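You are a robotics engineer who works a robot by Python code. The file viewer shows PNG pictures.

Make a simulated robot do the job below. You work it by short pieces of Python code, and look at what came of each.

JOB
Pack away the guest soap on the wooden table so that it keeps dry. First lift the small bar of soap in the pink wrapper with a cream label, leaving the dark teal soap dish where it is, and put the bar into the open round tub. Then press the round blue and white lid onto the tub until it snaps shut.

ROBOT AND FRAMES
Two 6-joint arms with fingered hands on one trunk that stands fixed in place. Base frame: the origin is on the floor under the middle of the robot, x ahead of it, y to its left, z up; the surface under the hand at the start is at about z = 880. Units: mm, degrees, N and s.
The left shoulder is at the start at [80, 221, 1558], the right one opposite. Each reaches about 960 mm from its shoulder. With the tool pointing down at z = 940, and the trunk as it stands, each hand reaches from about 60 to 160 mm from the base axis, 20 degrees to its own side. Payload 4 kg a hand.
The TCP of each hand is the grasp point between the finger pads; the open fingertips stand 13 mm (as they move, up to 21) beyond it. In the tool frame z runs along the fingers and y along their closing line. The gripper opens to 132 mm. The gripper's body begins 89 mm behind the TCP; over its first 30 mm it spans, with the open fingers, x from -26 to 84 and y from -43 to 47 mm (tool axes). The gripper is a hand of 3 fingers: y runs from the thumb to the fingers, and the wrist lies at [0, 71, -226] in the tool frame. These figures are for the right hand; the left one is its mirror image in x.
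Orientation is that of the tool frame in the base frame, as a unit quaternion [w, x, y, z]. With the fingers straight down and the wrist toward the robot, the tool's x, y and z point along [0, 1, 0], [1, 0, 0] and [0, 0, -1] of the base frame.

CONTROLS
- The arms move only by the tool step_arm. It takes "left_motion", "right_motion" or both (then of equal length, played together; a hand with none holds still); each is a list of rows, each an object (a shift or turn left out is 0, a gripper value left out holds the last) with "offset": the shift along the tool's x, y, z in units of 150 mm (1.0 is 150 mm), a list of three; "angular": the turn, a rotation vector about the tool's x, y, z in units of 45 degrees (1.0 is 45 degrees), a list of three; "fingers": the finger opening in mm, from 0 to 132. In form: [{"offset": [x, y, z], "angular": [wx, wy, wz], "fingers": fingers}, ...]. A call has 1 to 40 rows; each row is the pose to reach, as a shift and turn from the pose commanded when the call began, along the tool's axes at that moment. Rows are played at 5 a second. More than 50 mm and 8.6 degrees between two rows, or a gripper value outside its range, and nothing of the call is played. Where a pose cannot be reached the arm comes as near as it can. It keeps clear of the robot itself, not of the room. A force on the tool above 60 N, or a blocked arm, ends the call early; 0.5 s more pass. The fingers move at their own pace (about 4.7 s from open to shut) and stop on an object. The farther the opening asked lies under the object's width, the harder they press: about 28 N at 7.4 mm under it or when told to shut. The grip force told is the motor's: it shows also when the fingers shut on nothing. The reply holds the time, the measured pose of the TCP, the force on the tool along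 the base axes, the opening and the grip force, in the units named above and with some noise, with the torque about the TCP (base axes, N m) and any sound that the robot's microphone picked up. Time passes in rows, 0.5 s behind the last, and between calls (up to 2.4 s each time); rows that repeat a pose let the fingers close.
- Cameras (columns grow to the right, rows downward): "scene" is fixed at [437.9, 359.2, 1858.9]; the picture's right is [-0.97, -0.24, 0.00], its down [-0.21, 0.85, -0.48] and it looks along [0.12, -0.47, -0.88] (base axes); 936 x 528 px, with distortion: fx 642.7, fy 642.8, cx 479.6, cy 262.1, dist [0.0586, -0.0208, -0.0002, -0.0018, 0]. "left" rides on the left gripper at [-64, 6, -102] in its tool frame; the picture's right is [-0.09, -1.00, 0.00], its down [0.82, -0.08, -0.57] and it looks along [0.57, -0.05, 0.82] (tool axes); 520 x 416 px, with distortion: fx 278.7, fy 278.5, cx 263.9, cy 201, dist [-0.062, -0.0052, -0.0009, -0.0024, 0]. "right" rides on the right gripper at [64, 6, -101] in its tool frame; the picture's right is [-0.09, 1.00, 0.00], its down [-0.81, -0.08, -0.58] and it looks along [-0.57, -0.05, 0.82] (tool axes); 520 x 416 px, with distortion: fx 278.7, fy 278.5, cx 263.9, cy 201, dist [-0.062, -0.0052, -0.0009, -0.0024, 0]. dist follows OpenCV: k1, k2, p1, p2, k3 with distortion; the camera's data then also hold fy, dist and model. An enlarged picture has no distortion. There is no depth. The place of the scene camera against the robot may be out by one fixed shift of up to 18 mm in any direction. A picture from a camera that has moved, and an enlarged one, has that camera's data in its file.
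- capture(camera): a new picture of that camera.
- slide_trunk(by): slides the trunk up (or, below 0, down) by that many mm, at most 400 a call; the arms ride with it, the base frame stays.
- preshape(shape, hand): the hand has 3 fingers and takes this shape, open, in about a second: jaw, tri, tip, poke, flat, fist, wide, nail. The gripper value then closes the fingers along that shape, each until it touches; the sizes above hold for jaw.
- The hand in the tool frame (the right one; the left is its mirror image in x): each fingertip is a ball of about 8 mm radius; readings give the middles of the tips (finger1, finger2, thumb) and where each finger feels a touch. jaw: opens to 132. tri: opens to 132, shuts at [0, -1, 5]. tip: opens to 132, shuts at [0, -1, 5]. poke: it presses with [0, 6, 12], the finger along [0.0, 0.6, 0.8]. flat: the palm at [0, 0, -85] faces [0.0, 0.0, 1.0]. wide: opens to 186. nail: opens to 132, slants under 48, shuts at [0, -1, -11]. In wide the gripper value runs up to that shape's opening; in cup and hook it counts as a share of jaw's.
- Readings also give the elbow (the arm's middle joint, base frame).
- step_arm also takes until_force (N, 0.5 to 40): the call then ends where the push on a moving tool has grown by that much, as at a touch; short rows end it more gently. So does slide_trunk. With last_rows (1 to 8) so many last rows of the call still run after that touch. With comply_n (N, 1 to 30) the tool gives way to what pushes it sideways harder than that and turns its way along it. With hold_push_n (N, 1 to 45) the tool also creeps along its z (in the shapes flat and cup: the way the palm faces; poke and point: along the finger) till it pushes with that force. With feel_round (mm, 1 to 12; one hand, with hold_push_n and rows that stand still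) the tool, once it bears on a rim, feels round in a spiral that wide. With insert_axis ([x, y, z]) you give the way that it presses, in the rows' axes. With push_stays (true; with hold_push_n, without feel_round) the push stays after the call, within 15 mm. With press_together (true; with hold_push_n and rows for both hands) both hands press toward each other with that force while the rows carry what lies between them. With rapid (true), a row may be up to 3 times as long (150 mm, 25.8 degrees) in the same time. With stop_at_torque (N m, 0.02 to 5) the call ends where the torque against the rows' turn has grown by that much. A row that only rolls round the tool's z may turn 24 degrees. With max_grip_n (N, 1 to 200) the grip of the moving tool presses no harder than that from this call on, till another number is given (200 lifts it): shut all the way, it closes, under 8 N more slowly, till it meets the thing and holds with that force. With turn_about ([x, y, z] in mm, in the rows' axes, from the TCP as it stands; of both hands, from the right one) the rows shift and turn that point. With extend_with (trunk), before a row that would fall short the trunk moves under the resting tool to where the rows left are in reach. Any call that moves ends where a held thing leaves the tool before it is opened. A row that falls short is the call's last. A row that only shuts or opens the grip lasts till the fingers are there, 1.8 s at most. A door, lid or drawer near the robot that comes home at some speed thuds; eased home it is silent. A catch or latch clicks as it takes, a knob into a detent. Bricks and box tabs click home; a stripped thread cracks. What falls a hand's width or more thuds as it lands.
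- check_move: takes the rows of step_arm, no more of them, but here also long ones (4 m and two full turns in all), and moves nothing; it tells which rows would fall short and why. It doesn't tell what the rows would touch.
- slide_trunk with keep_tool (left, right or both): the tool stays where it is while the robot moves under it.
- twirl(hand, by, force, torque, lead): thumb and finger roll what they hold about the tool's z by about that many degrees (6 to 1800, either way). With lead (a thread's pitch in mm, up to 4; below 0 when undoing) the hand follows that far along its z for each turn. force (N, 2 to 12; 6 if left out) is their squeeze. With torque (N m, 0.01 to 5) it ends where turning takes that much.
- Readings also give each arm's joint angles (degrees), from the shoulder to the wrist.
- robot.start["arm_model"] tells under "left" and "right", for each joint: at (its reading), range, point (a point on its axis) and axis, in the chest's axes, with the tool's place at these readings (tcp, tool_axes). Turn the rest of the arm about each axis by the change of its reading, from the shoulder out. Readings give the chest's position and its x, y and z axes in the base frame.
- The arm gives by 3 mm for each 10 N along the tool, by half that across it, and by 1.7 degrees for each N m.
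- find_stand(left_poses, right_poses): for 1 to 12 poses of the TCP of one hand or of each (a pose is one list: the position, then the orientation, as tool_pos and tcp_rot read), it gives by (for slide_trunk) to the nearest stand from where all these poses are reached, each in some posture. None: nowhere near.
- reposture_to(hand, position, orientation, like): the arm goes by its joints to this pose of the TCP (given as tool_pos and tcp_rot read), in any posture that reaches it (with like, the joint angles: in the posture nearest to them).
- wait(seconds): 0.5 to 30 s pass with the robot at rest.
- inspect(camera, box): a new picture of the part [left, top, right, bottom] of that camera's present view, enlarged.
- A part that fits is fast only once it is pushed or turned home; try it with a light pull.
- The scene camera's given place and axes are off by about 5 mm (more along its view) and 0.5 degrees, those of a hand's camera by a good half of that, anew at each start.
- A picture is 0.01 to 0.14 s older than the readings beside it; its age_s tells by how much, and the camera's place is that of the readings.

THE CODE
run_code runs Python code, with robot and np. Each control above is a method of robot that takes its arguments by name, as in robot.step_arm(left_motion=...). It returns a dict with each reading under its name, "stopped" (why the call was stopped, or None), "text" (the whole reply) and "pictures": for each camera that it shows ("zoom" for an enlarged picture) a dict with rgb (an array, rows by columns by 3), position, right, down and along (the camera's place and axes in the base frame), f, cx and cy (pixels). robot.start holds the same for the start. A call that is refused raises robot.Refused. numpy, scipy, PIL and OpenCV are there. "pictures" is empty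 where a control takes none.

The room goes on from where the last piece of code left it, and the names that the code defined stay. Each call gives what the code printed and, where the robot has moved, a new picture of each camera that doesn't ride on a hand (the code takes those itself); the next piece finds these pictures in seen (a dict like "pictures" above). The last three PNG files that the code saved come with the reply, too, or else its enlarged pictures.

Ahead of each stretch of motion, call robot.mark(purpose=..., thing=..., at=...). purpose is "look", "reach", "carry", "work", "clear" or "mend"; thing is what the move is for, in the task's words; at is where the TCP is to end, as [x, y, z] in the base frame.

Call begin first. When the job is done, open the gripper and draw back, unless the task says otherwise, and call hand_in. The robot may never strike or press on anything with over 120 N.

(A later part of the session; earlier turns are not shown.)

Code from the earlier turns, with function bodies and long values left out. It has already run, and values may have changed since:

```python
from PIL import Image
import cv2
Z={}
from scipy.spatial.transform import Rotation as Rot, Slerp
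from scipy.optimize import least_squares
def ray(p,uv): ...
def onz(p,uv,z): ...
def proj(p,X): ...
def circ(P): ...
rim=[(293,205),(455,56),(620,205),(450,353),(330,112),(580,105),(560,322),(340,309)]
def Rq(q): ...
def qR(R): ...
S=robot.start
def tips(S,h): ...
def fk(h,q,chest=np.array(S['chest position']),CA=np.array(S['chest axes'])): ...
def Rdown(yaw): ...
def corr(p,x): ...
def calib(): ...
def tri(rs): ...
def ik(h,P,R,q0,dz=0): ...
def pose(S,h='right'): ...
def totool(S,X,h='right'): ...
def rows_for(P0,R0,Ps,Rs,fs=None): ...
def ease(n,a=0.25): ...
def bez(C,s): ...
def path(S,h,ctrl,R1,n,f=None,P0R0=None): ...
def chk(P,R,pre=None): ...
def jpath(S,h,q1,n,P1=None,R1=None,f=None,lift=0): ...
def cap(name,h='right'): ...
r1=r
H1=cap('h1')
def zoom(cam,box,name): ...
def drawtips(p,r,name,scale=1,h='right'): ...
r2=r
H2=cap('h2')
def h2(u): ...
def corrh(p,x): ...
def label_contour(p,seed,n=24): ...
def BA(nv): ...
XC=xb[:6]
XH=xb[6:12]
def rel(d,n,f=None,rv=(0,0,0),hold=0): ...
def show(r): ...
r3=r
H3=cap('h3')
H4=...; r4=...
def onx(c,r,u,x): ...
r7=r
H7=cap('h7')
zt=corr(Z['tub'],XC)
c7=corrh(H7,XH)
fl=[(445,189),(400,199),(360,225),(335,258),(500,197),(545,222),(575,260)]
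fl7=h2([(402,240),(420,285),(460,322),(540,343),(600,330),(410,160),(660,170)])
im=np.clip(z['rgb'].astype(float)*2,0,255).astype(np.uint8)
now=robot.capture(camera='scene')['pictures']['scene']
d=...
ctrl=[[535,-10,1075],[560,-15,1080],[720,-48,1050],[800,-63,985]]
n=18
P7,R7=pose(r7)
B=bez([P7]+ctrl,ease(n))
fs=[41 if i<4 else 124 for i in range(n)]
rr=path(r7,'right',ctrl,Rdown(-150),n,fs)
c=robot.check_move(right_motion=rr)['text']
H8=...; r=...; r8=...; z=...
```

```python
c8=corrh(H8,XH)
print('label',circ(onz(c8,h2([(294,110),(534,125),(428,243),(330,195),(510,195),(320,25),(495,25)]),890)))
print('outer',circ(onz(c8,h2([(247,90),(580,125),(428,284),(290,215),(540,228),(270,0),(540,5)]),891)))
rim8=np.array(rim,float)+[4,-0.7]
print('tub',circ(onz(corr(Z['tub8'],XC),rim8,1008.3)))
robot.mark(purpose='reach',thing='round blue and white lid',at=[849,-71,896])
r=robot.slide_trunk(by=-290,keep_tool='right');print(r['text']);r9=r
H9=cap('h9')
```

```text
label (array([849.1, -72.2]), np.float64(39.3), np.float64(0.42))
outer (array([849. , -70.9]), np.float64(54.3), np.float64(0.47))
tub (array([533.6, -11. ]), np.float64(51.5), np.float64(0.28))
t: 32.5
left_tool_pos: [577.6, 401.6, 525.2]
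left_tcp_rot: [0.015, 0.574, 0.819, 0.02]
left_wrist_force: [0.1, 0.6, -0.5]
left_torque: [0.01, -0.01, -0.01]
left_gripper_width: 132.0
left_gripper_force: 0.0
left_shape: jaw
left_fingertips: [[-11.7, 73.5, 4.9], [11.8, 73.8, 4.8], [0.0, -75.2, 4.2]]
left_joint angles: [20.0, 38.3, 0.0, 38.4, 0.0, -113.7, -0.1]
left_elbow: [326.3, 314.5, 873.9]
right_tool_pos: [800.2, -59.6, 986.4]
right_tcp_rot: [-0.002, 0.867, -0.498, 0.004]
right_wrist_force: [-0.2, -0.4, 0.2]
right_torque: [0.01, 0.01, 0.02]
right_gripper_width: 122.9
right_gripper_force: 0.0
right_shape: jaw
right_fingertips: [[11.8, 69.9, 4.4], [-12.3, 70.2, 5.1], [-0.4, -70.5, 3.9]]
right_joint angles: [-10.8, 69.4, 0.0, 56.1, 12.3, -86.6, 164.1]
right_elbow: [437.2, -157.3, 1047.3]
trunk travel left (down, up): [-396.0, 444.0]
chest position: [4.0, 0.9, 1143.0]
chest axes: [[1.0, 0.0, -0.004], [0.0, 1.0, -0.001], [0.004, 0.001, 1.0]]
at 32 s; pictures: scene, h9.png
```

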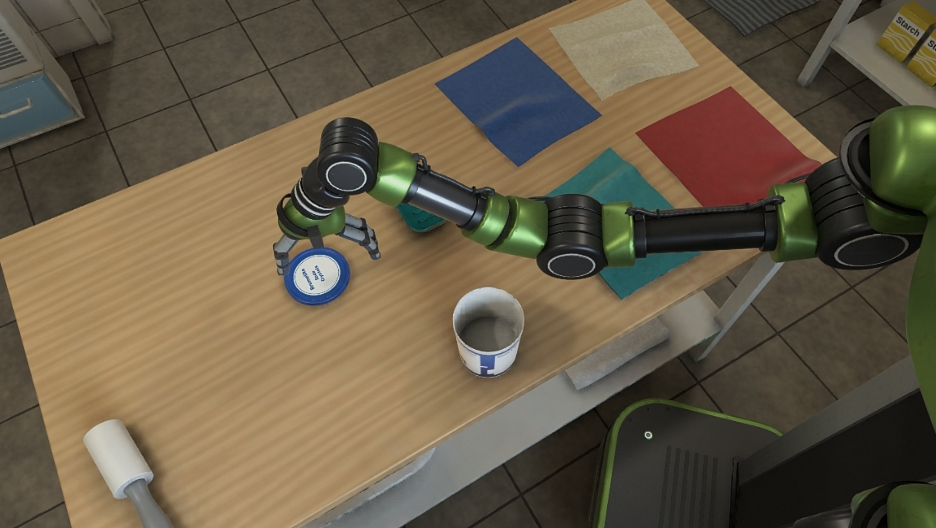

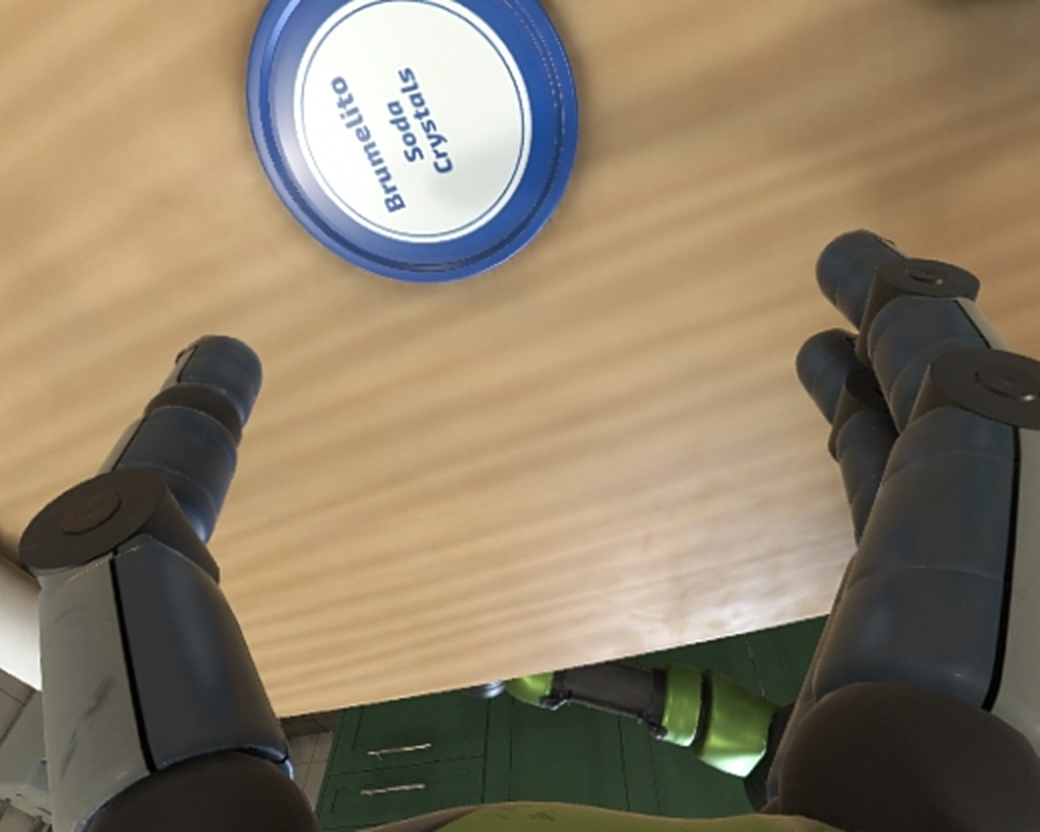

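```python
rr=path(r9,'right',[[846,-71,965],[849,-71.3,913]],Rdown(-151),8)
c=robot.check_move(right_motion=rr+path(r9,'right',[[851,-71.3,893]],Rdown(-151),1))['text'];print(c)
if c.startswith('every row'):
    robot.mark(purpose='reach',thing='round blue and white lid',at=[849,-71,896])
    r=robot.step_arm(right_motion=rr);show(r);r10=r
    H10=cap('h10');z=zoom('scene',[250,200,380,320],'rh10');drawtips(corr(z,XC),r10,'rh10')
```

```text
every row is in reach
right fingertips at the last pose, as now bent (base frame): [[796.0, -115.0, 887.0], [784.0, -94.0, 887.0], [914.0, -37.0, 888.0]]
t: 35.2
right_tool_pos: [850.0, -70.5, 911.7]
right_tcp_rot: [0.0, 0.862, -0.507, -0.003]
right_wrist_force: [-1.1, 0.7, -0.5]
right_torque: [-0.03, 0.02, -0.01]
right_gripper_width: 122.9
right_gripper_force: 0.1
right_shape: jaw
right_fingertips: [[11.8, 69.9, 4.4], [-12.3, 70.2, 5.1], [-0.4, -70.5, 3.9]]
right_joint angles: [-9.3, 76.4, 0.0, 28.1, 13.8, -66.8, 159.3]
right_elbow: [447.6, -159.6, 1093.1]
right joints allow a turn about the tool's z of: [10.0, -10.0]
trunk travel left (down, up): [-396.0, 444.0]
chest position: [4.0, 0.8, 1143.1]
chest axes: [[1.0, 0.0, -0.004], [0.0, 1.0, -0.0009], [0.004, 0.0009, 1.0]]
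stopped: None
rh10 (526, 936, 3) 2822.3
rh10 [636.03 239.51] 20.552906662973523
rh10 [647.19 292.48] 20.758463229284917
rh10 [276.25 348.06] 20.989113720670538
at 35 s; pictures: scene, h10.png, rh10.png
```

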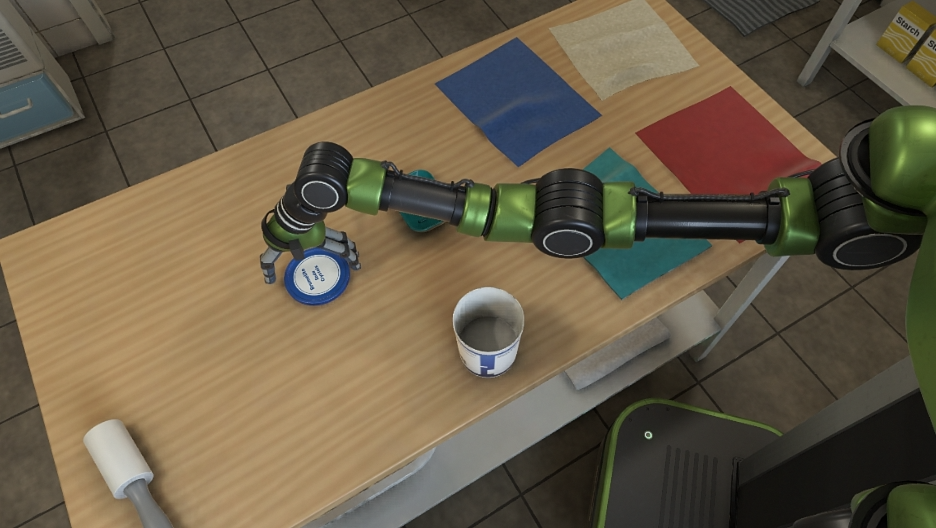

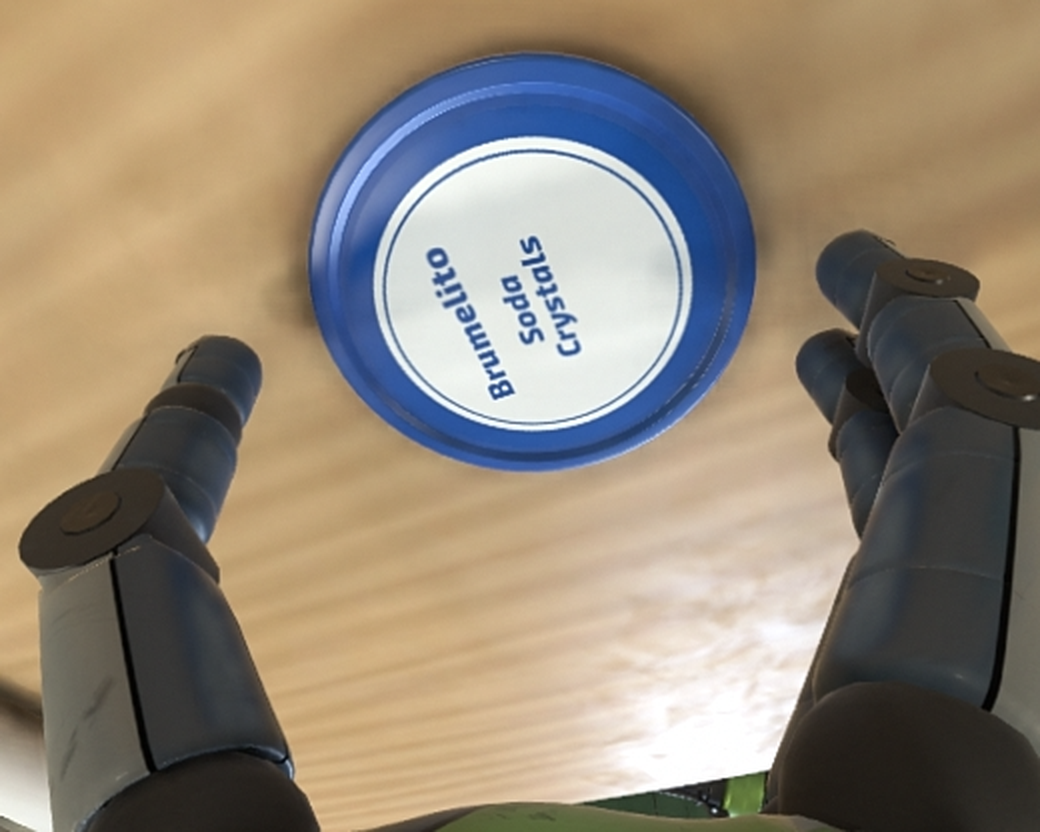

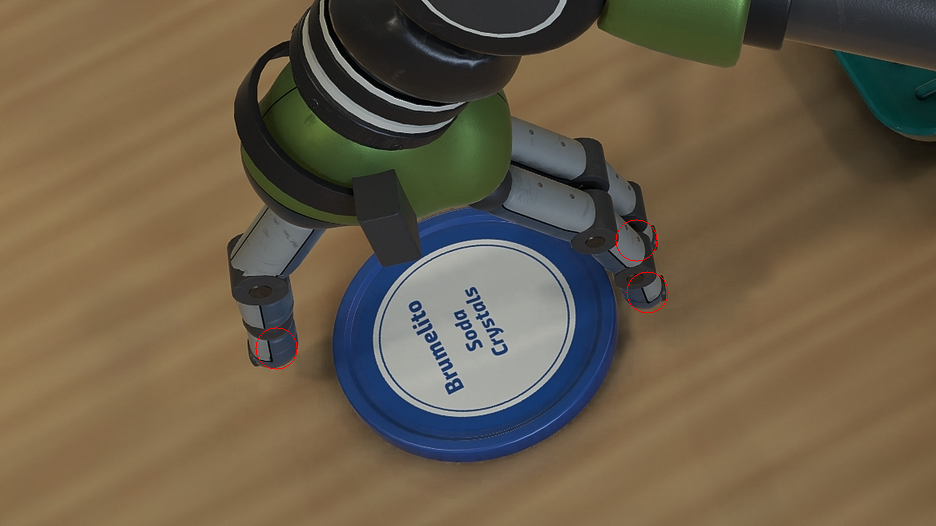

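```python
def label_h(p,seed,n=40):
    im=cv2.resize(p['rgb'],None,fx=2,fy=2,interpolation=cv2.INTER_CUBIC).astype(int)
    m=((im[...,0]>115)&(im[...,0]>im[...,2]*0.72)).astype(np.uint8)
    k,lab=cv2.connectedComponents(cv2.morphologyEx(m,cv2.MORPH_CLOSE,np.ones((7,7),np.uint8)))
    mm=(lab==lab[seed[1],seed[0]]).astype(np.uint8)
    c=max(cv2.findContours(mm,cv2.RETR_EXTERNAL,cv2.CHAIN_APPROX_NONE)[0],key=len).reshape(-1,2)
    return h2(c[np.linspace(0,len(c)-1,n,endpoint=False).astype(int)])
# hand camera in the tool frame, averaged over the views so far
vs=[(H1,r1),(H2,r2),(H3,r3),(H4,r4),(H7,r7),(H8,r8),(H9,r9),(H10,r10)]
CT=dict(H10);CT['position']=np.mean([totool(r,p['position']) for p,r in vs],0)
for k in ('right','down','along'): CT[k]=np.mean([pose(r)[1].inv().apply(p[k]) for p,r in vs],0)
print(CT['position']);CT=corrh(CT,XH)
lab10=label_h(H10,(620,250));c10=corrh(H10,XH)
for z in (888,890,892): print(z,circ(onz(c10,lab10,z)))
for z in (20,22,24): print('tool',z,circ(onz(CT,lab10,z)))
zl=corr(Z['lid'],XC)
for z in (889,891,893,895): print('far edge',z,np.linalg.norm(onz(zl,[(480,78),(400,93),(330,130),(275,195)],z)[:,:2]-[849,-71.2],axis=1),'near top',np.linalg.norm(onz(zl,[(430,446),(550,420),(625,355)],z)[:,:2]-[849,-71.2],axis=1))
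for z in (880,882,884,886): print('near bottom',z,np.linalg.norm(onz(zl,[(440,463),(550,440),(630,380),(668,310)],z)[:,:2]-[849,-71.2],axis=1))
```

```text
[  64.91    5.49 -101.87]
888 (array([849.7, -70.5]), np.float64(39.6), np.float64(0.08))
890 (array([850.1, -71.3]), np.float64(39.0), np.float64(0.08))
892 (array([850.6, -72.2]), np.float64(38.4), np.float64(0.08))
tool 20 (array([1.9, 0.5]), np.float64(38.4), np.float64(0.08))
tool 22 (array([1. , 0.5]), np.float64(39.0), np.float64(0.08))
tool 24 (array([0. , 0.4]), np.float64(39.6), np.float64(0.08))
far edge 889 [55.3  55.65 56.16 55.4 ] near top [53.23 53.71 52.72]
far edge 891 [54.1  54.32 54.88 54.37] near top [54.18 54.82 53.67]
far edge 893 [52.9  52.99 53.61 53.35] near top [55.13 55.93 54.62]
far edge 895 [51.7  51.66 52.33 52.34] near top [56.09 57.03 55.58]
near bottom 880 [53.71 53.98 54.04 53.56]
near bottom 882 [54.65 55.08 55.   54.22]
near bottom 884 [55.6  56.18 55.96 54.89]
near bottom 886 [56.55 57.27 56.93 55.58]
at 35 s; pictures: none, as the robot has not moved
```

```python
robot.mark(purpose='reach',thing='round blue and white lid',at=[850,-71,894])
rows=[dict(offset=[0.7*min(1,d/10)/150,0,d/150],fingers=118) for d in (3,7,11,14,16,17.5,18.5,19.5,20.5)]
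r=robot.step_arm(right_motion=rows,until_force=2.5);show(r)
r11=r
```

```text
t: 37.5
right_tool_pos: [849.4, -73.1, 892.4]
right_tcp_rot: [0.0, 0.862, -0.507, -0.003]
right_wrist_force: [-0.3, -0.6, 2.4]
right_torque: [-0.03, 0.03, 0.03]
right_gripper_width: 118.2
right_gripper_force: 0.0
right_shape: jaw
right_fingertips: [[11.5, 67.2, 5.0], [-12.1, 66.6, 4.7], [0.2, -68.2, 4.6]]
right_touch: [[13.2, 69.3, 12.9], -, [-0.1, -68.4, 12.6]]
right_joint angles: [-9.2, 74.8, 0.0, 28.2, 14.0, -65.4, 158.8]
right_elbow: [446.2, -163.6, 1082.4]
right joints allow a turn about the tool's z of: [10.0, -10.0]
trunk travel left (down, up): [-396.0, 444.0]
chest position: [3.8, 0.8, 1143.1]
chest axes: [[1.0, 0.0, -0.0038], [0.0, 1.0, -0.0009], [0.0038, 0.0009, 1.0]]
stopped: None
at 38 s; pictures: scene
```

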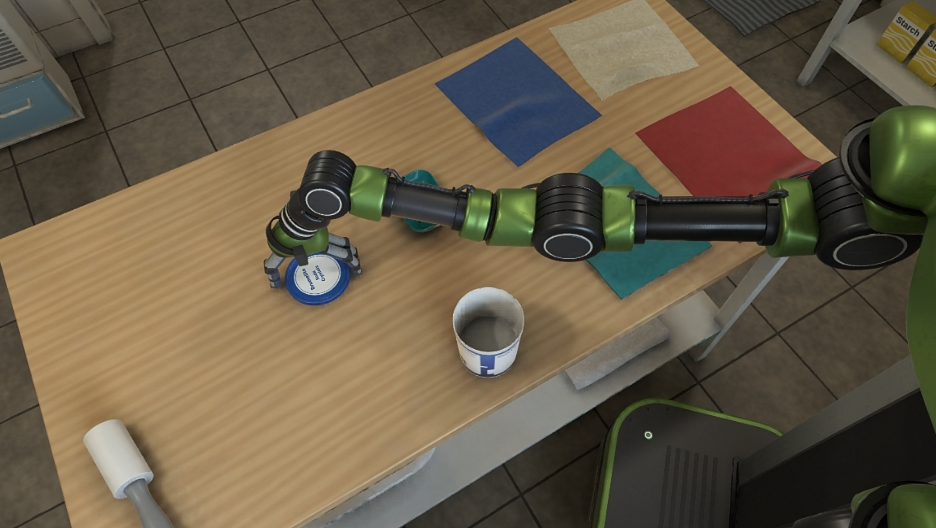

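```python
r=robot.step_arm(right_motion=[dict(fingers=96)]*2,max_grip_n=12);show(r);r12=r
H12=cap('h12');z=zoom('scene',[250,215,380,320],'rh12')
def fit_label(lab,x0=(0,0,3,0,0)):
    V=ray(CT,lab);o=CT['position']
    def f(x):
        n=Rot.from_rotvec(np.radians([x[3],x[4],0])).apply([0,0,1]);t=((x[:3]-o)@n)/(V@n)
        return np.linalg.norm(o+V*t[:,None]-x[:3],axis=1)-39.25
    s=least_squares(f,x0);return s.x,np.std(s.fun)
print(fit_label(lab10),fit_label(label_h(H12,(640,290))))
```

```text
t: 38.6
right_tool_pos: [848.1, -71.7, 893.8]
right_tcp_rot: [0.001, 0.862, -0.508, -0.003]
right_wrist_force: [0.4, 0.7, 2.8]
right_mean force: [0.16, -0.03, 3.04]
right_torque: [-0.03, 0.02, -0.03]
right_gripper_width: 107.1
right_gripper_force: 11.6
right_shape: jaw
right_fingertips: [[11.7, 61.2, 5.3], [-12.2, 61.1, 6.4], [-0.4, -59.7, 4.9]]
right_touch: [[12.0, 56.9, 6.4], [-9.5, 56.5, 5.7], [1.3, -55.0, 5.7]]
right_joint angles: [-9.2, 74.9, 0.0, 28.1, 14.0, -65.5, 158.8]
right_elbow: [445.6, -162.9, 1082.9]
right joints allow a turn about the tool's z of: [10.0, -10.0]
trunk travel left (down, up): [-396.0, 444.0]
chest position: [3.3, 0.9, 1143.9]
chest axes: [[1.0, 0.0, -0.0035], [0.0, 1.0, -0.0009], [0.0035, 0.0009, 1.0]]
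stopped: None
rh12 (526, 936, 3) 3223.9
(array([ 0.61,  0.42, 22.7 , -0.01,  0.16]), np.float64(0.07715516424566041)) (array([0.46, 0.32, 3.4 , 0.1 , 0.2 ]), np.float64(0.06344818997528927))
at 39 s; pictures: scene, h12.png, rh12.png
```

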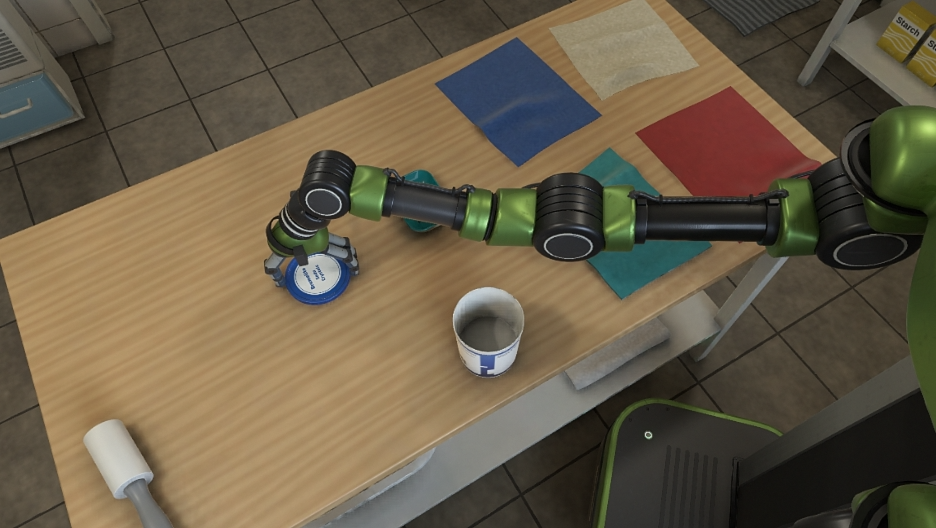

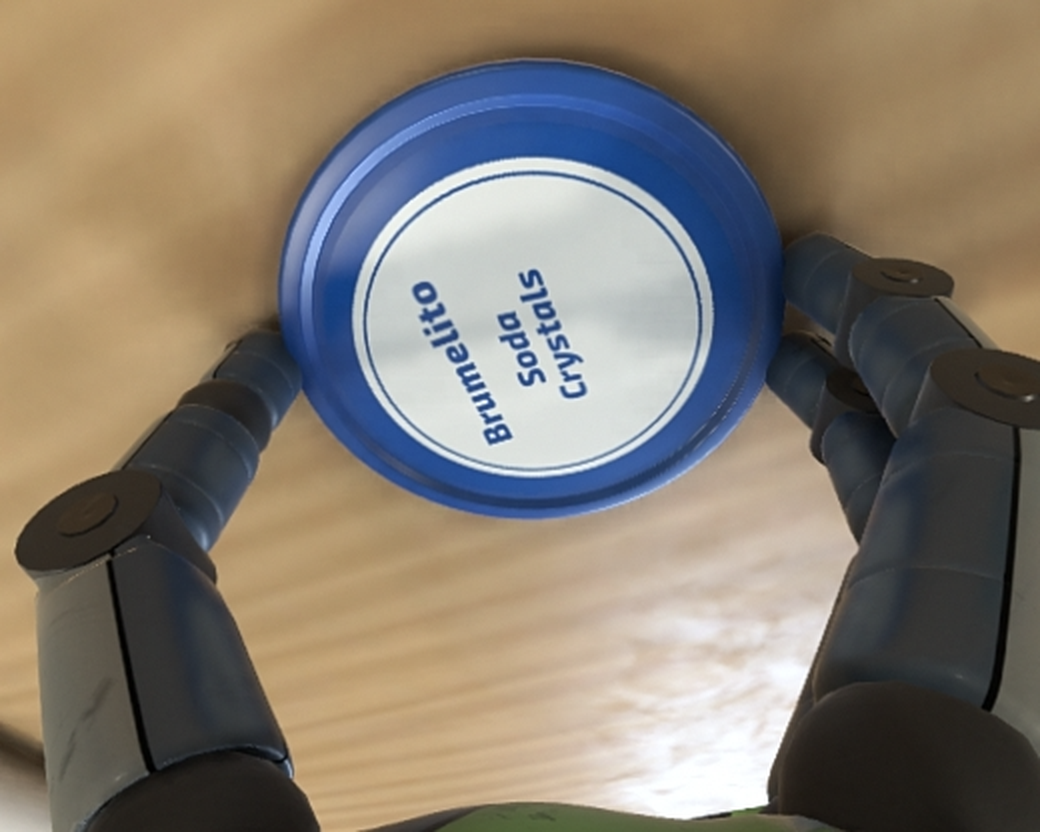

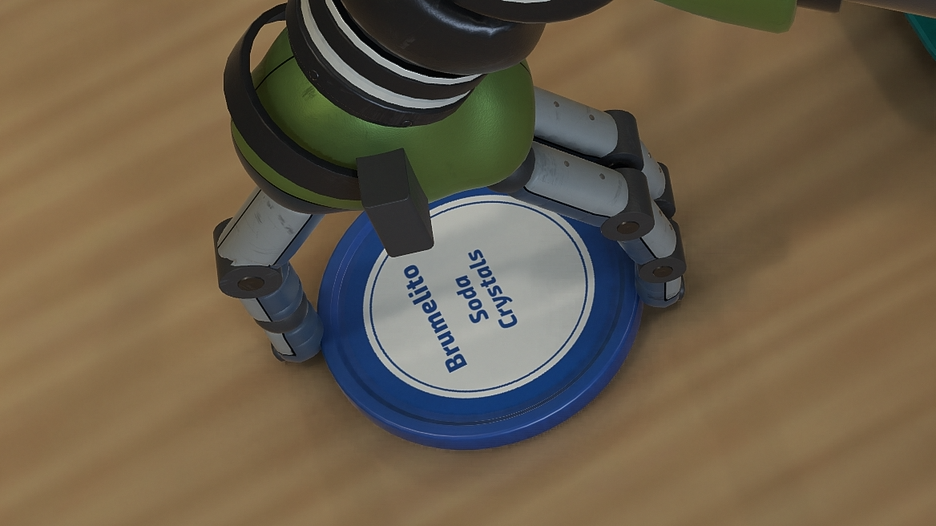

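```python
robot.mark(purpose='carry',thing='round blue and white lid onto the tub',at=[534,-11,1016])
r=robot.slide_trunk(by=195);show(r);r13=r
H13=cap('h13');L,e=fit_label(label_h(H13,(640,290)));print(L,e)
if not r['stopped'] and e<.3 and abs(L[2]-3.4)<3:
    rr=path(r13,'right',[[560,-16,1092],[533.6,-11,1031]],Rdown(-133),15)
    c=robot.check_move(right_motion=rr)['text'];print(c)
    if c.startswith('every row'):
        r=robot.step_arm(right_motion=rr);show(r);r14=r
        H14=cap('h14');print(fit_label(label_h(H14,(640,290))));z=zoom('scene',[430,275,550,390],'tub14')
```

```text
t: 41.8
right_tool_pos: [850.6, -72.2, 1086.5]
right_tcp_rot: [0.0, 0.862, -0.508, -0.003]
right_wrist_force: [-0.6, 0.1, 0.4]
right_torque: [0.0, -0.01, -0.02]
right_gripper_width: 106.5
right_gripper_force: 11.5
right_shape: jaw
right_fingertips: [[11.7, 61.2, 5.3], [-11.3, 61.1, 5.4], [-0.4, -59.7, 4.9]]
right_touch: [[11.4, 54.7, 5.8], [-9.5, 55.5, 5.3], [0.9, -53.9, 2.9]]
right_joint angles: [-9.2, 74.5, 0.0, 28.6, 14.0, -65.6, 158.8]
right_elbow: [446.8, -163.3, 1274.8]
trunk travel left (down, up): [-591.0, 249.0]
chest position: [5.2, 0.1, 1338.0]
chest axes: [[1.0, 0.0, -0.0042], [0.0, 1.0, -0.0009], [0.0042, 0.0009, 1.0]]
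stopped: None
[ 0.49 -0.02  3.16  0.11  0.28] 0.07339335679140868
every row is in reach
right fingertips at the last pose, as now bent (base frame): [[500.0, -63.0, 1026.0], [482.0, -47.0, 1026.0], [574.0, 34.0, 1026.0]]
t: 46.0
right_tool_pos: [532.1, -11.1, 1030.8]
right_tcp_rot: [-0.001, 0.93, -0.368, 0.0]
right_wrist_force: [0.3, 0.2, 0.1]
right_torque: [0.01, -0.01, 0.0]
right_gripper_width: 106.4
right_gripper_force: 11.3
right_shape: jaw
right_fingertips: [[11.7, 61.2, 5.3], [-11.3, 61.1, 5.4], [-0.4, -59.7, 4.9]]
right_touch: [[10.3, 54.0, 5.2], [-10.0, 55.6, 5.0], [0.8, -54.1, 4.0]]
right_joint angles: [-21.5, 24.4, 0.0, 117.6, 16.5, -104.0, 164.1]
right_elbow: [256.1, -151.6, 1013.7]
right joints allow a turn about the tool's z of: [10.0, -40.0]
trunk travel left (down, up): [-591.0, 249.0]
chest position: [3.1, 2.2, 1337.6]
chest axes: [[1.0, 0.0, -0.003], [0.0, 1.0, -0.001], [0.003, 0.001, 1.0]]
stopped: None
(array([ 0.39, -0.05,  3.35,  0.15,  0.11]), np.float64(0.07687136233400663))
tub14 (526, 936, 3) 2945.9
at 46 s; pictures: scene, h13.png, h14.png, tub14.png
```

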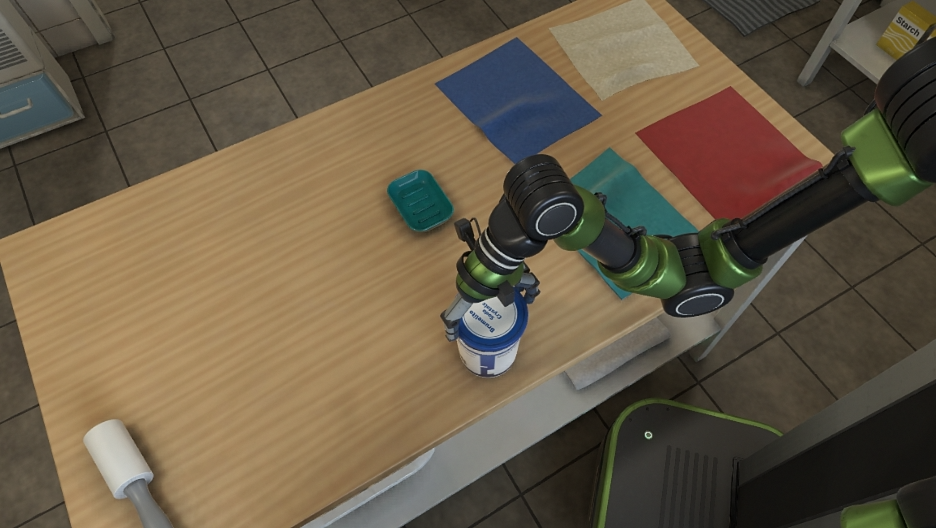

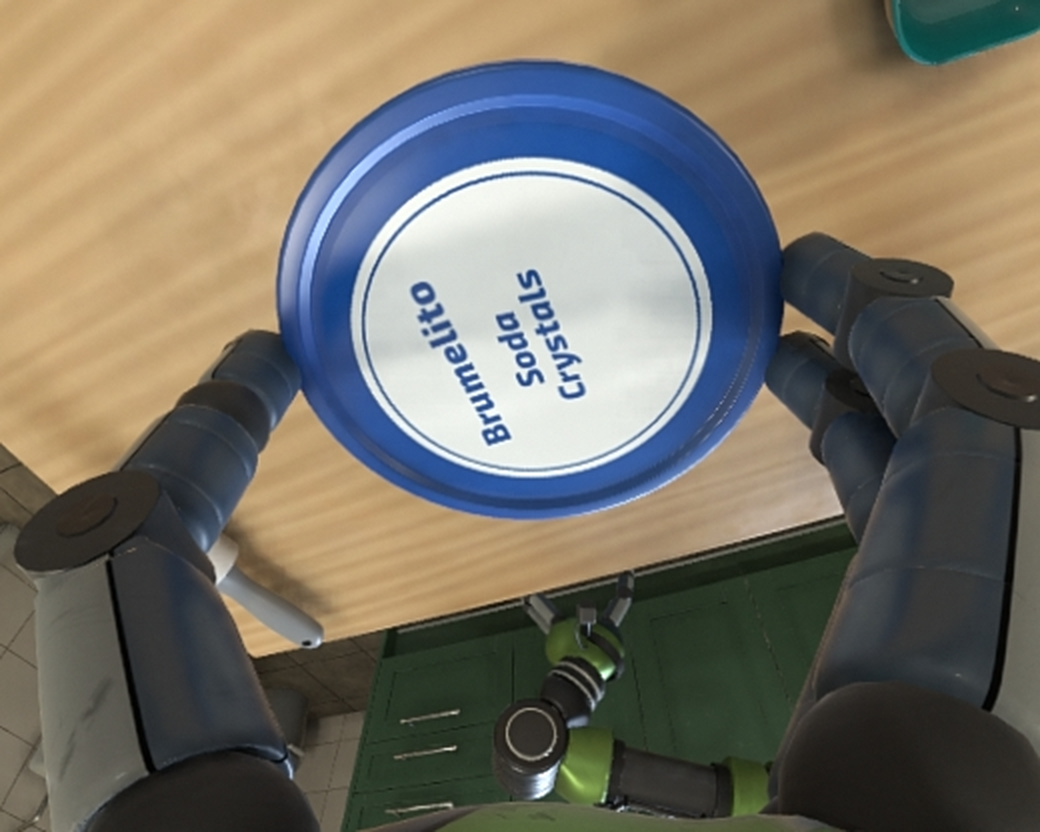

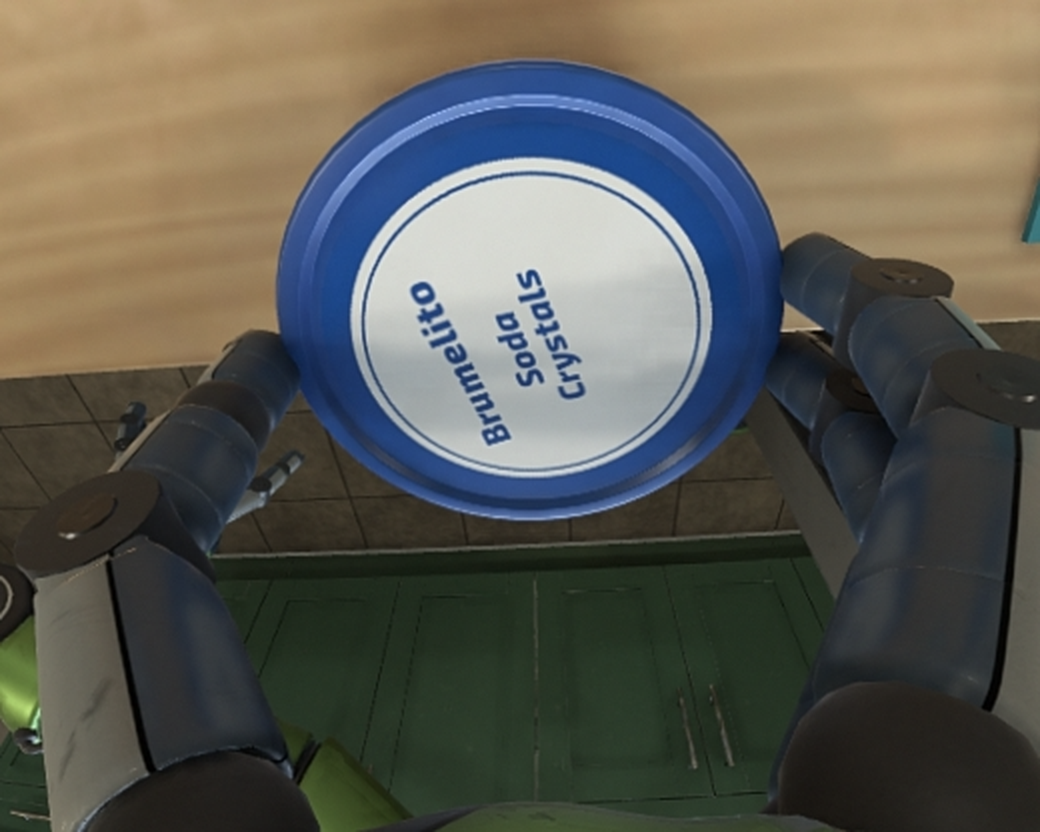

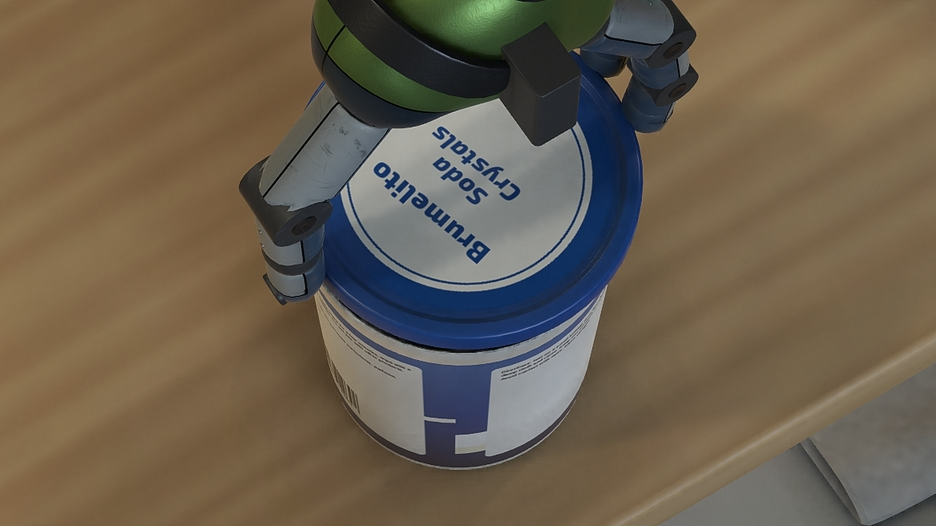

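```python
def refine(p,C,zz,rad,angs,w=2.0,sign=-1,ch=0):
    im=cv2.GaussianBlur(p['rgb'][...,ch].astype(np.float32),(3,3),0);out=[]
    from scipy.ndimage import map_coordinates
    for a in np.radians(angs):
        rs=np.linspace(rad-w,rad+w,81);X=np.c_[C[0]+rs*np.cos(a),C[1]+rs*np.sin(a),np.full(81,zz)]
        u=proj(p,X);v=map_coordinates(im,[u[:,1],u[:,0]],order=3);g=np.gradient(v)*sign
        out.append(u[np.argmax(g)])
    return np.array(out)
z14=corr(Z['tub14'],XC);zl_=1030.8-3.3
man=[(592,175),(580,125),(465,292),(342,195),(380,262),(550,260),(582,222)]
c0=circ(onz(z14,man,zl_));print(c0)
u=refine(z14,c0[0],zl_,39.25,np.arange(25,215,6),1.2)
for zz in (zl_-1,zl_,zl_+1): print(zz,circ(onz(z14,u,zz)))
z8=corr(Z['tub8'],XC)
u8=refine(z8,[533.6,-11],1008.3,51.5,np.arange(-175,25,6),1.5,ch=2)
for zz in (1006,1007,1008.3): print('tub',zz,circ(onz(z8,u8,zz)))
c7=corrh(H7,XH)
m7=h2([(283,320),(305,220),(370,144),(700,130),(765,205),(420,518),(540,538),(660,508)])
for zz in (1006,1007,1008.3): print('tubH7',zz,circ(onz(c7,m7,zz)),'tool',circ(onz(CT,m7,1000.7-zz)))
P,R=pose(r14);print(P+R.apply([.39,-.05,3.35]), corrh(H14,XH)['position']+R.apply(np.array([.39,-.05,3.35])-CT['position']))
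```

```text
(array([532.5, -11.7]), np.float64(39.2), np.float64(0.32))
1026.5 (array([532.7, -12.2]), np.float64(39.3), np.float64(0.03))
1027.5 (array([532.6, -11.7]), np.float64(39.2), np.float64(0.03))
1028.5 (array([532.5, -11.3]), np.float64(39.2), np.float64(0.03))
tub 1006 (array([534.1, -11.6]), np.float64(51.7), np.float64(0.07))
tub 1007 (array([534. , -11.1]), np.float64(51.7), np.float64(0.07))
tub 1008.3 (array([533.9, -10.5]), np.float64(51.6), np.float64(0.07))
tubH7 1006 (array([532.1, -10.7]), np.float64(52.2), np.float64(0.55)) tool (array([-0.6,  1.3]), np.float64(52.6), np.float64(0.59))
tubH7 1007 (array([532.6, -11.1]), np.float64(51.7), np.float64(0.54)) tool (array([0. , 1.3]), np.float64(52.1), np.float64(0.59))
tubH7 1008.3 (array([533.1, -11.8]), np.float64(51.0), np.float64(0.53)) tool (array([0.8, 1.4]), np.float64(51.4), np.float64(0.58))
[ 532.42  -11.32 1027.45] [ 534.22  -11.41 1028.24]
at 46 s; pictures: none, as the robot has not moved
```

```python
P,R=pose(r14)
ds=[2,5,8,10,11.5,13,14.5,16,17.5,19,20.5]
Ps=[P+[1.3*min(1,d/5),.6*min(1,d/5),-d] for d in ds]
robot.mark(purpose='carry',thing='round blue and white lid onto the tub',at=[534,-11,1015])
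r=robot.step_arm(right_motion=rows_for(P,R,Ps,[R]*len(Ps)),until_force=4);show(r);r15=r
H15=cap('h15');print(fit_label(label_h(H15,(640,290))));z=zoom('scene',[430,275,550,390],'tub15')
```

```text
t: 48.6
right_tool_pos: [533.9, -10.5, 1017.0]
right_tcp_rot: [0.001, 0.93, -0.368, -0.001]
right_wrist_force: [0.5, 1.1, 1.5]
right_torque: [-0.05, 0.09, 0.01]
right_gripper_width: 106.0
right_gripper_force: 12.1
right_shape: jaw
right_fingertips: [[11.7, 61.2, 5.3], [-11.3, 61.1, 5.4], [0.2, -60.2, 5.4]]
right_touch: [[11.1, 54.5, 4.5], [-9.0, 54.4, 4.8], [1.2, -53.6, 3.2]]
right_joint angles: [-21.5, 23.1, 0.0, 116.6, 16.3, -102.0, 163.5]
right_elbow: [245.8, -152.1, 1007.7]
right joints allow a turn about the tool's z of: [10.0, -40.0]
trunk travel left (down, up): [-591.0, 249.0]
chest position: [3.0, 2.2, 1337.5]
chest axes: [[1.0, 0.0, -0.0029], [0.0, 1.0, -0.001], [0.0029, 0.001, 1.0]]
stopped in row 11 (right hand): the force on the tool changed by as much as was asked; the commanded pose now lies on the row's line, as far along as the tool got
stopped: stopped in row 11 (right hand): the force on the tool changed by as much as was asked; the commanded pose now lies on the row's line, as far along as the tool got
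(array([ 0.38, -0.23,  2.96, -0.21, -0.46]), np.float64(0.0768968675836344))
tub15 (526, 936, 3) 2945.9
at 49 s; pictures: scene, h15.png, tub15.png
```

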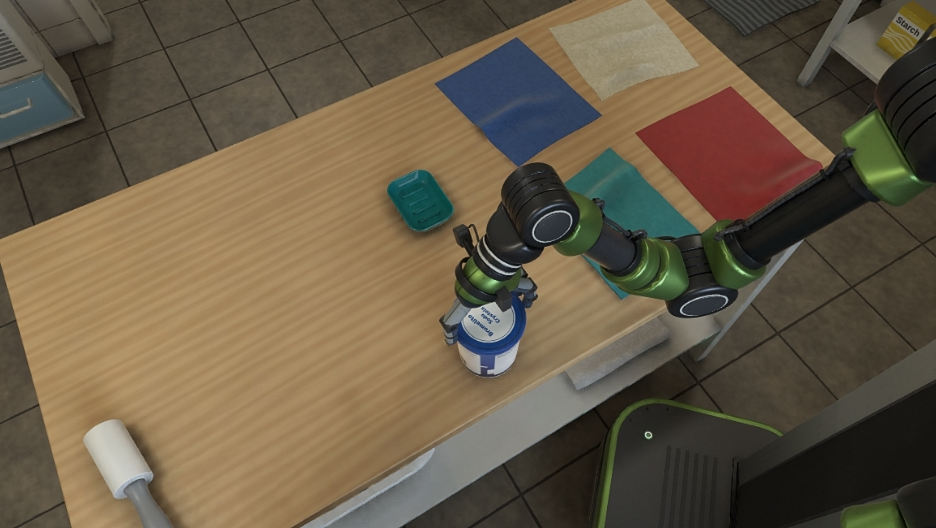

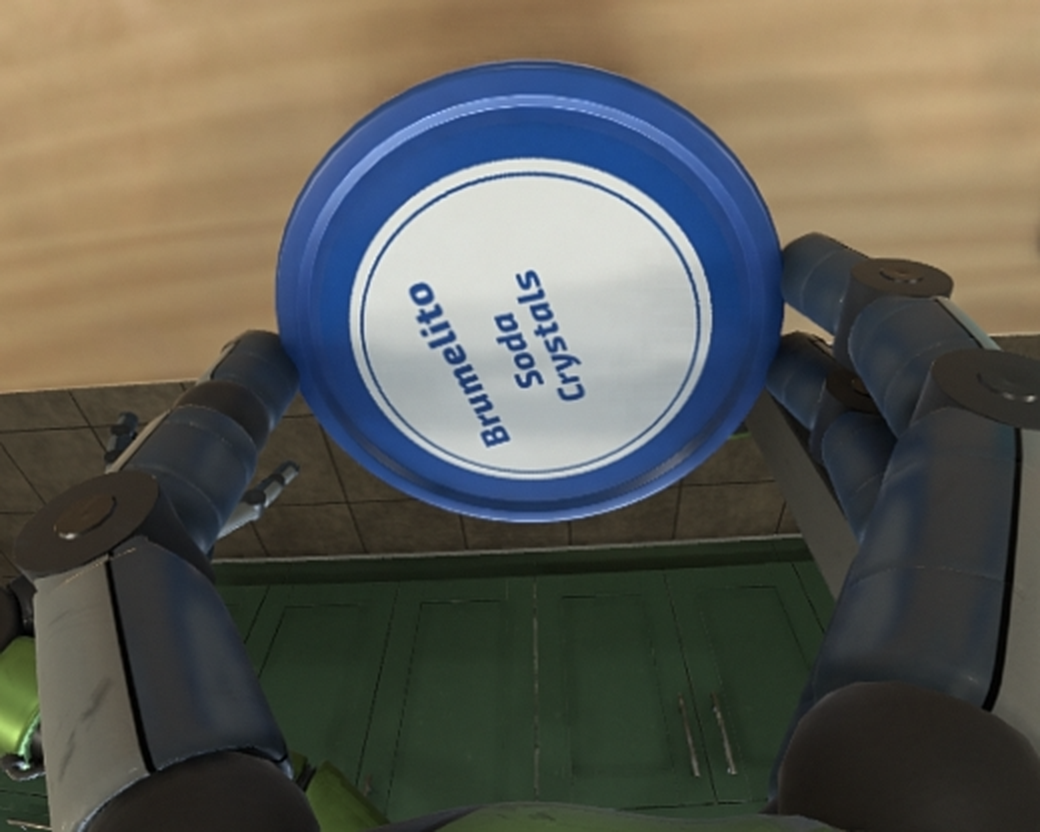

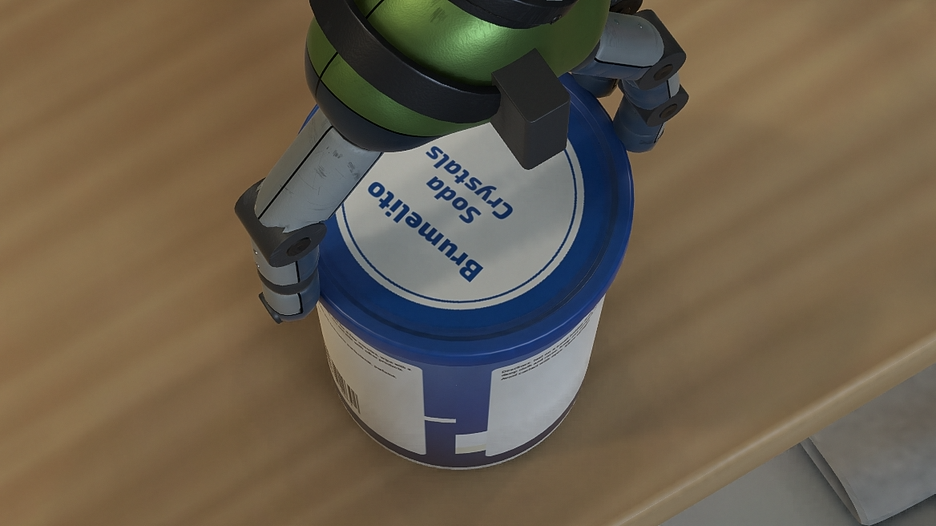

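```python
robot.mark(purpose='work',thing='round blue and white lid: press it onto the tub',at=[534,-11,1022])
rows=[dict(fingers=116)]+[dict(offset=[0,0,-d/150],fingers=116) for d in (4,12,20,24)]+[dict(offset=[0,0,-25/150],fingers=116)]+[dict(offset=[0,0,-25/150],fingers=0)]*3
r=robot.step_arm(right_motion=rows);show(r);r16=r
H16=cap('h16');z=zoom('scene',[430,275,550,390],'tub16')
```

```text
t: 55.8
right_tool_pos: [534.1, -9.8, 1041.4]
right_tcp_rot: [-0.001, 0.93, -0.368, 0.0]
right_wrist_force: [-1.0, 0.3, -0.7]
right_mean force: [0.03, 0.2, -0.01]
right_torque: [0.03, -0.01, -0.02]
right_gripper_width: 0.0
right_gripper_force: 2.8
right_shape: jaw
right_fingertips: [[11.8, 4.3, 5.0], [-11.8, 6.6, 4.9], [-0.2, -4.5, 3.3]]
right_joint angles: [-21.5, 25.7, 0.0, 117.6, 16.5, -105.2, 164.5]
right_elbow: [261.5, -148.5, 1015.5]
right joints allow a turn about the tool's z of: [10.0, -30.0]
trunk travel left (down, up): [-591.0, 249.0]
chest position: [3.2, 2.2, 1337.6]
chest axes: [[1.0, 0.0, -0.003], [0.0, 1.0, -0.001], [0.003, 0.001, 1.0]]
stopped: None
tub16 (526, 936, 3) 2945.9
at 56 s; pictures: scene, h16.png, tub16.png
```

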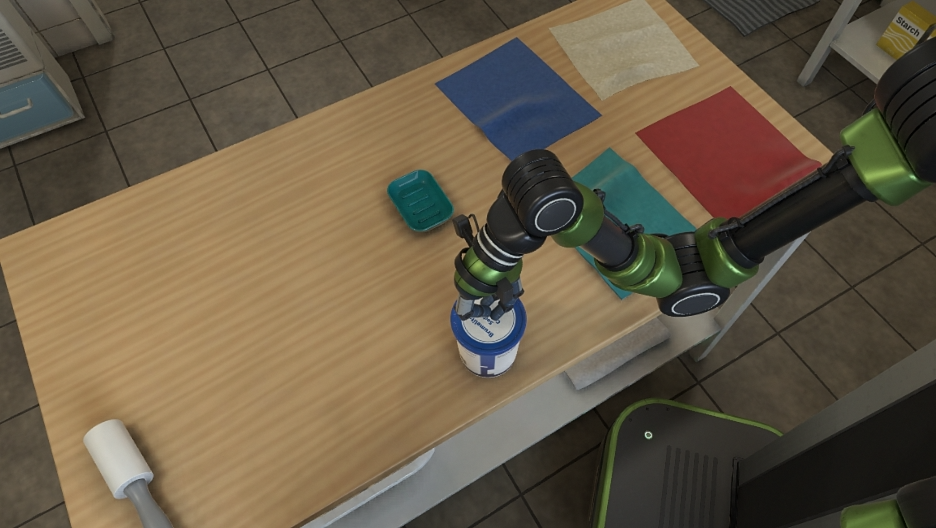

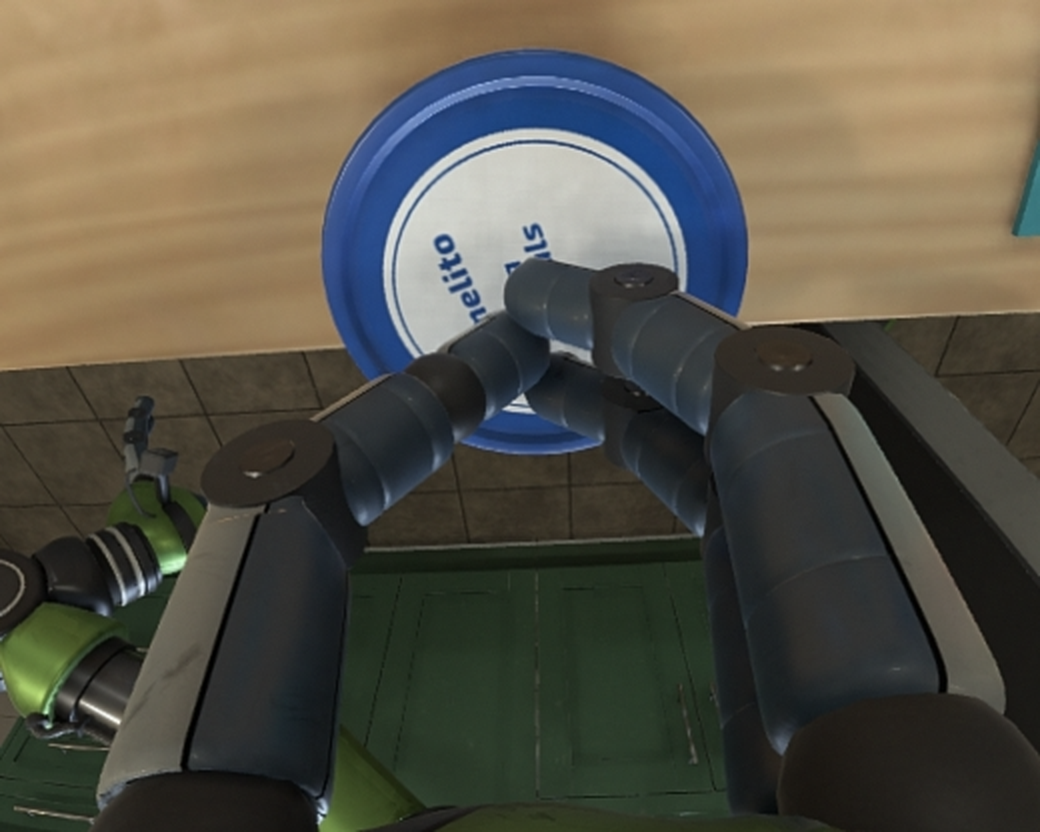

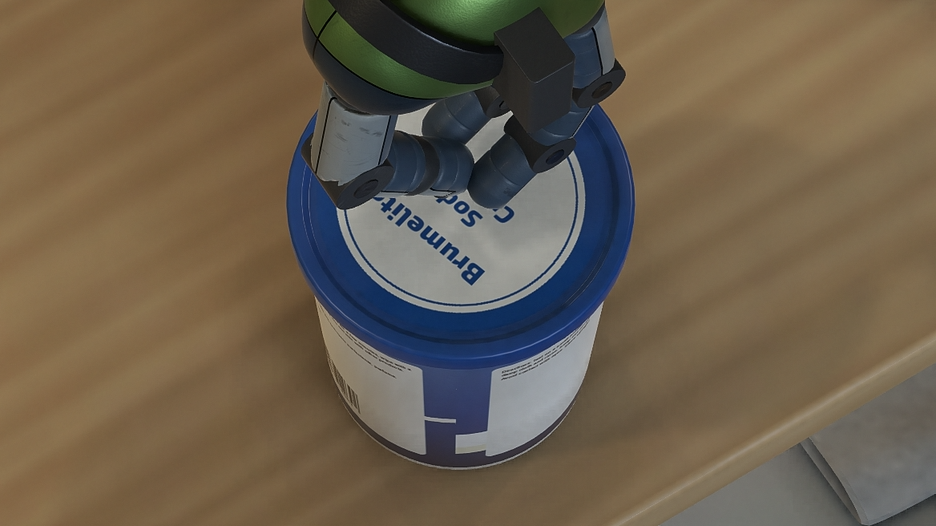

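```python
robot.mark(purpose='work',thing='round blue and white lid: press it onto the tub',at=[534,-11,1021])
rows=[dict(offset=[0.6*min(1,d/10)/150,-1*min(1,d/10)/150,d/150]) for d in (3,8,12,15,17,19,21,23,25,27,29,31,33)]
r=robot.step_arm(right_motion=rows,until_force=35);show(r);r17=r
print([k for k in r if 'sound' in k or 'hear' in k])
H17=cap('h17');z=zoom('scene',[430,275,550,390],'tub17')
```

```text
t: 58.8
right_tool_pos: [535.1, -8.7, 1021.1]
right_tcp_rot: [-0.004, 0.93, -0.369, 0.005]
right_wrist_force: [-2.1, -2.7, 29.5]
right_torque: [-0.1, -0.01, -0.04]
right_gripper_width: 0.0
right_gripper_force: 11.8
right_shape: jaw
right_fingertips: [[11.8, 2.4, 3.9], [-11.2, 4.3, 3.6], [-0.3, -2.0, 2.2]]
right_touch: [[9.4, 1.8, 10.0], -, [-1.2, 0.5, 7.8]]
right_joint angles: [-21.5, 23.4, 0.0, 116.5, 16.2, -101.4, 163.3]
right_elbow: [253.6, -152.6, 1008.3]
right joints allow a turn about the tool's z of: [10.0, -40.0]
trunk travel left (down, up): [-591.0, 249.0]
chest position: [0.7, 1.4, 1338.2]
chest axes: [[1.0, 0.0, 0.0], [0.0, 1.0, -0.0007], [0.0, 0.0007, 1.0]]
heard: snap
stopped: None
['heard']
tub17 (526, 936, 3) 2945.9
at 59 s; pictures: scene, h17.png, tub17.png
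```

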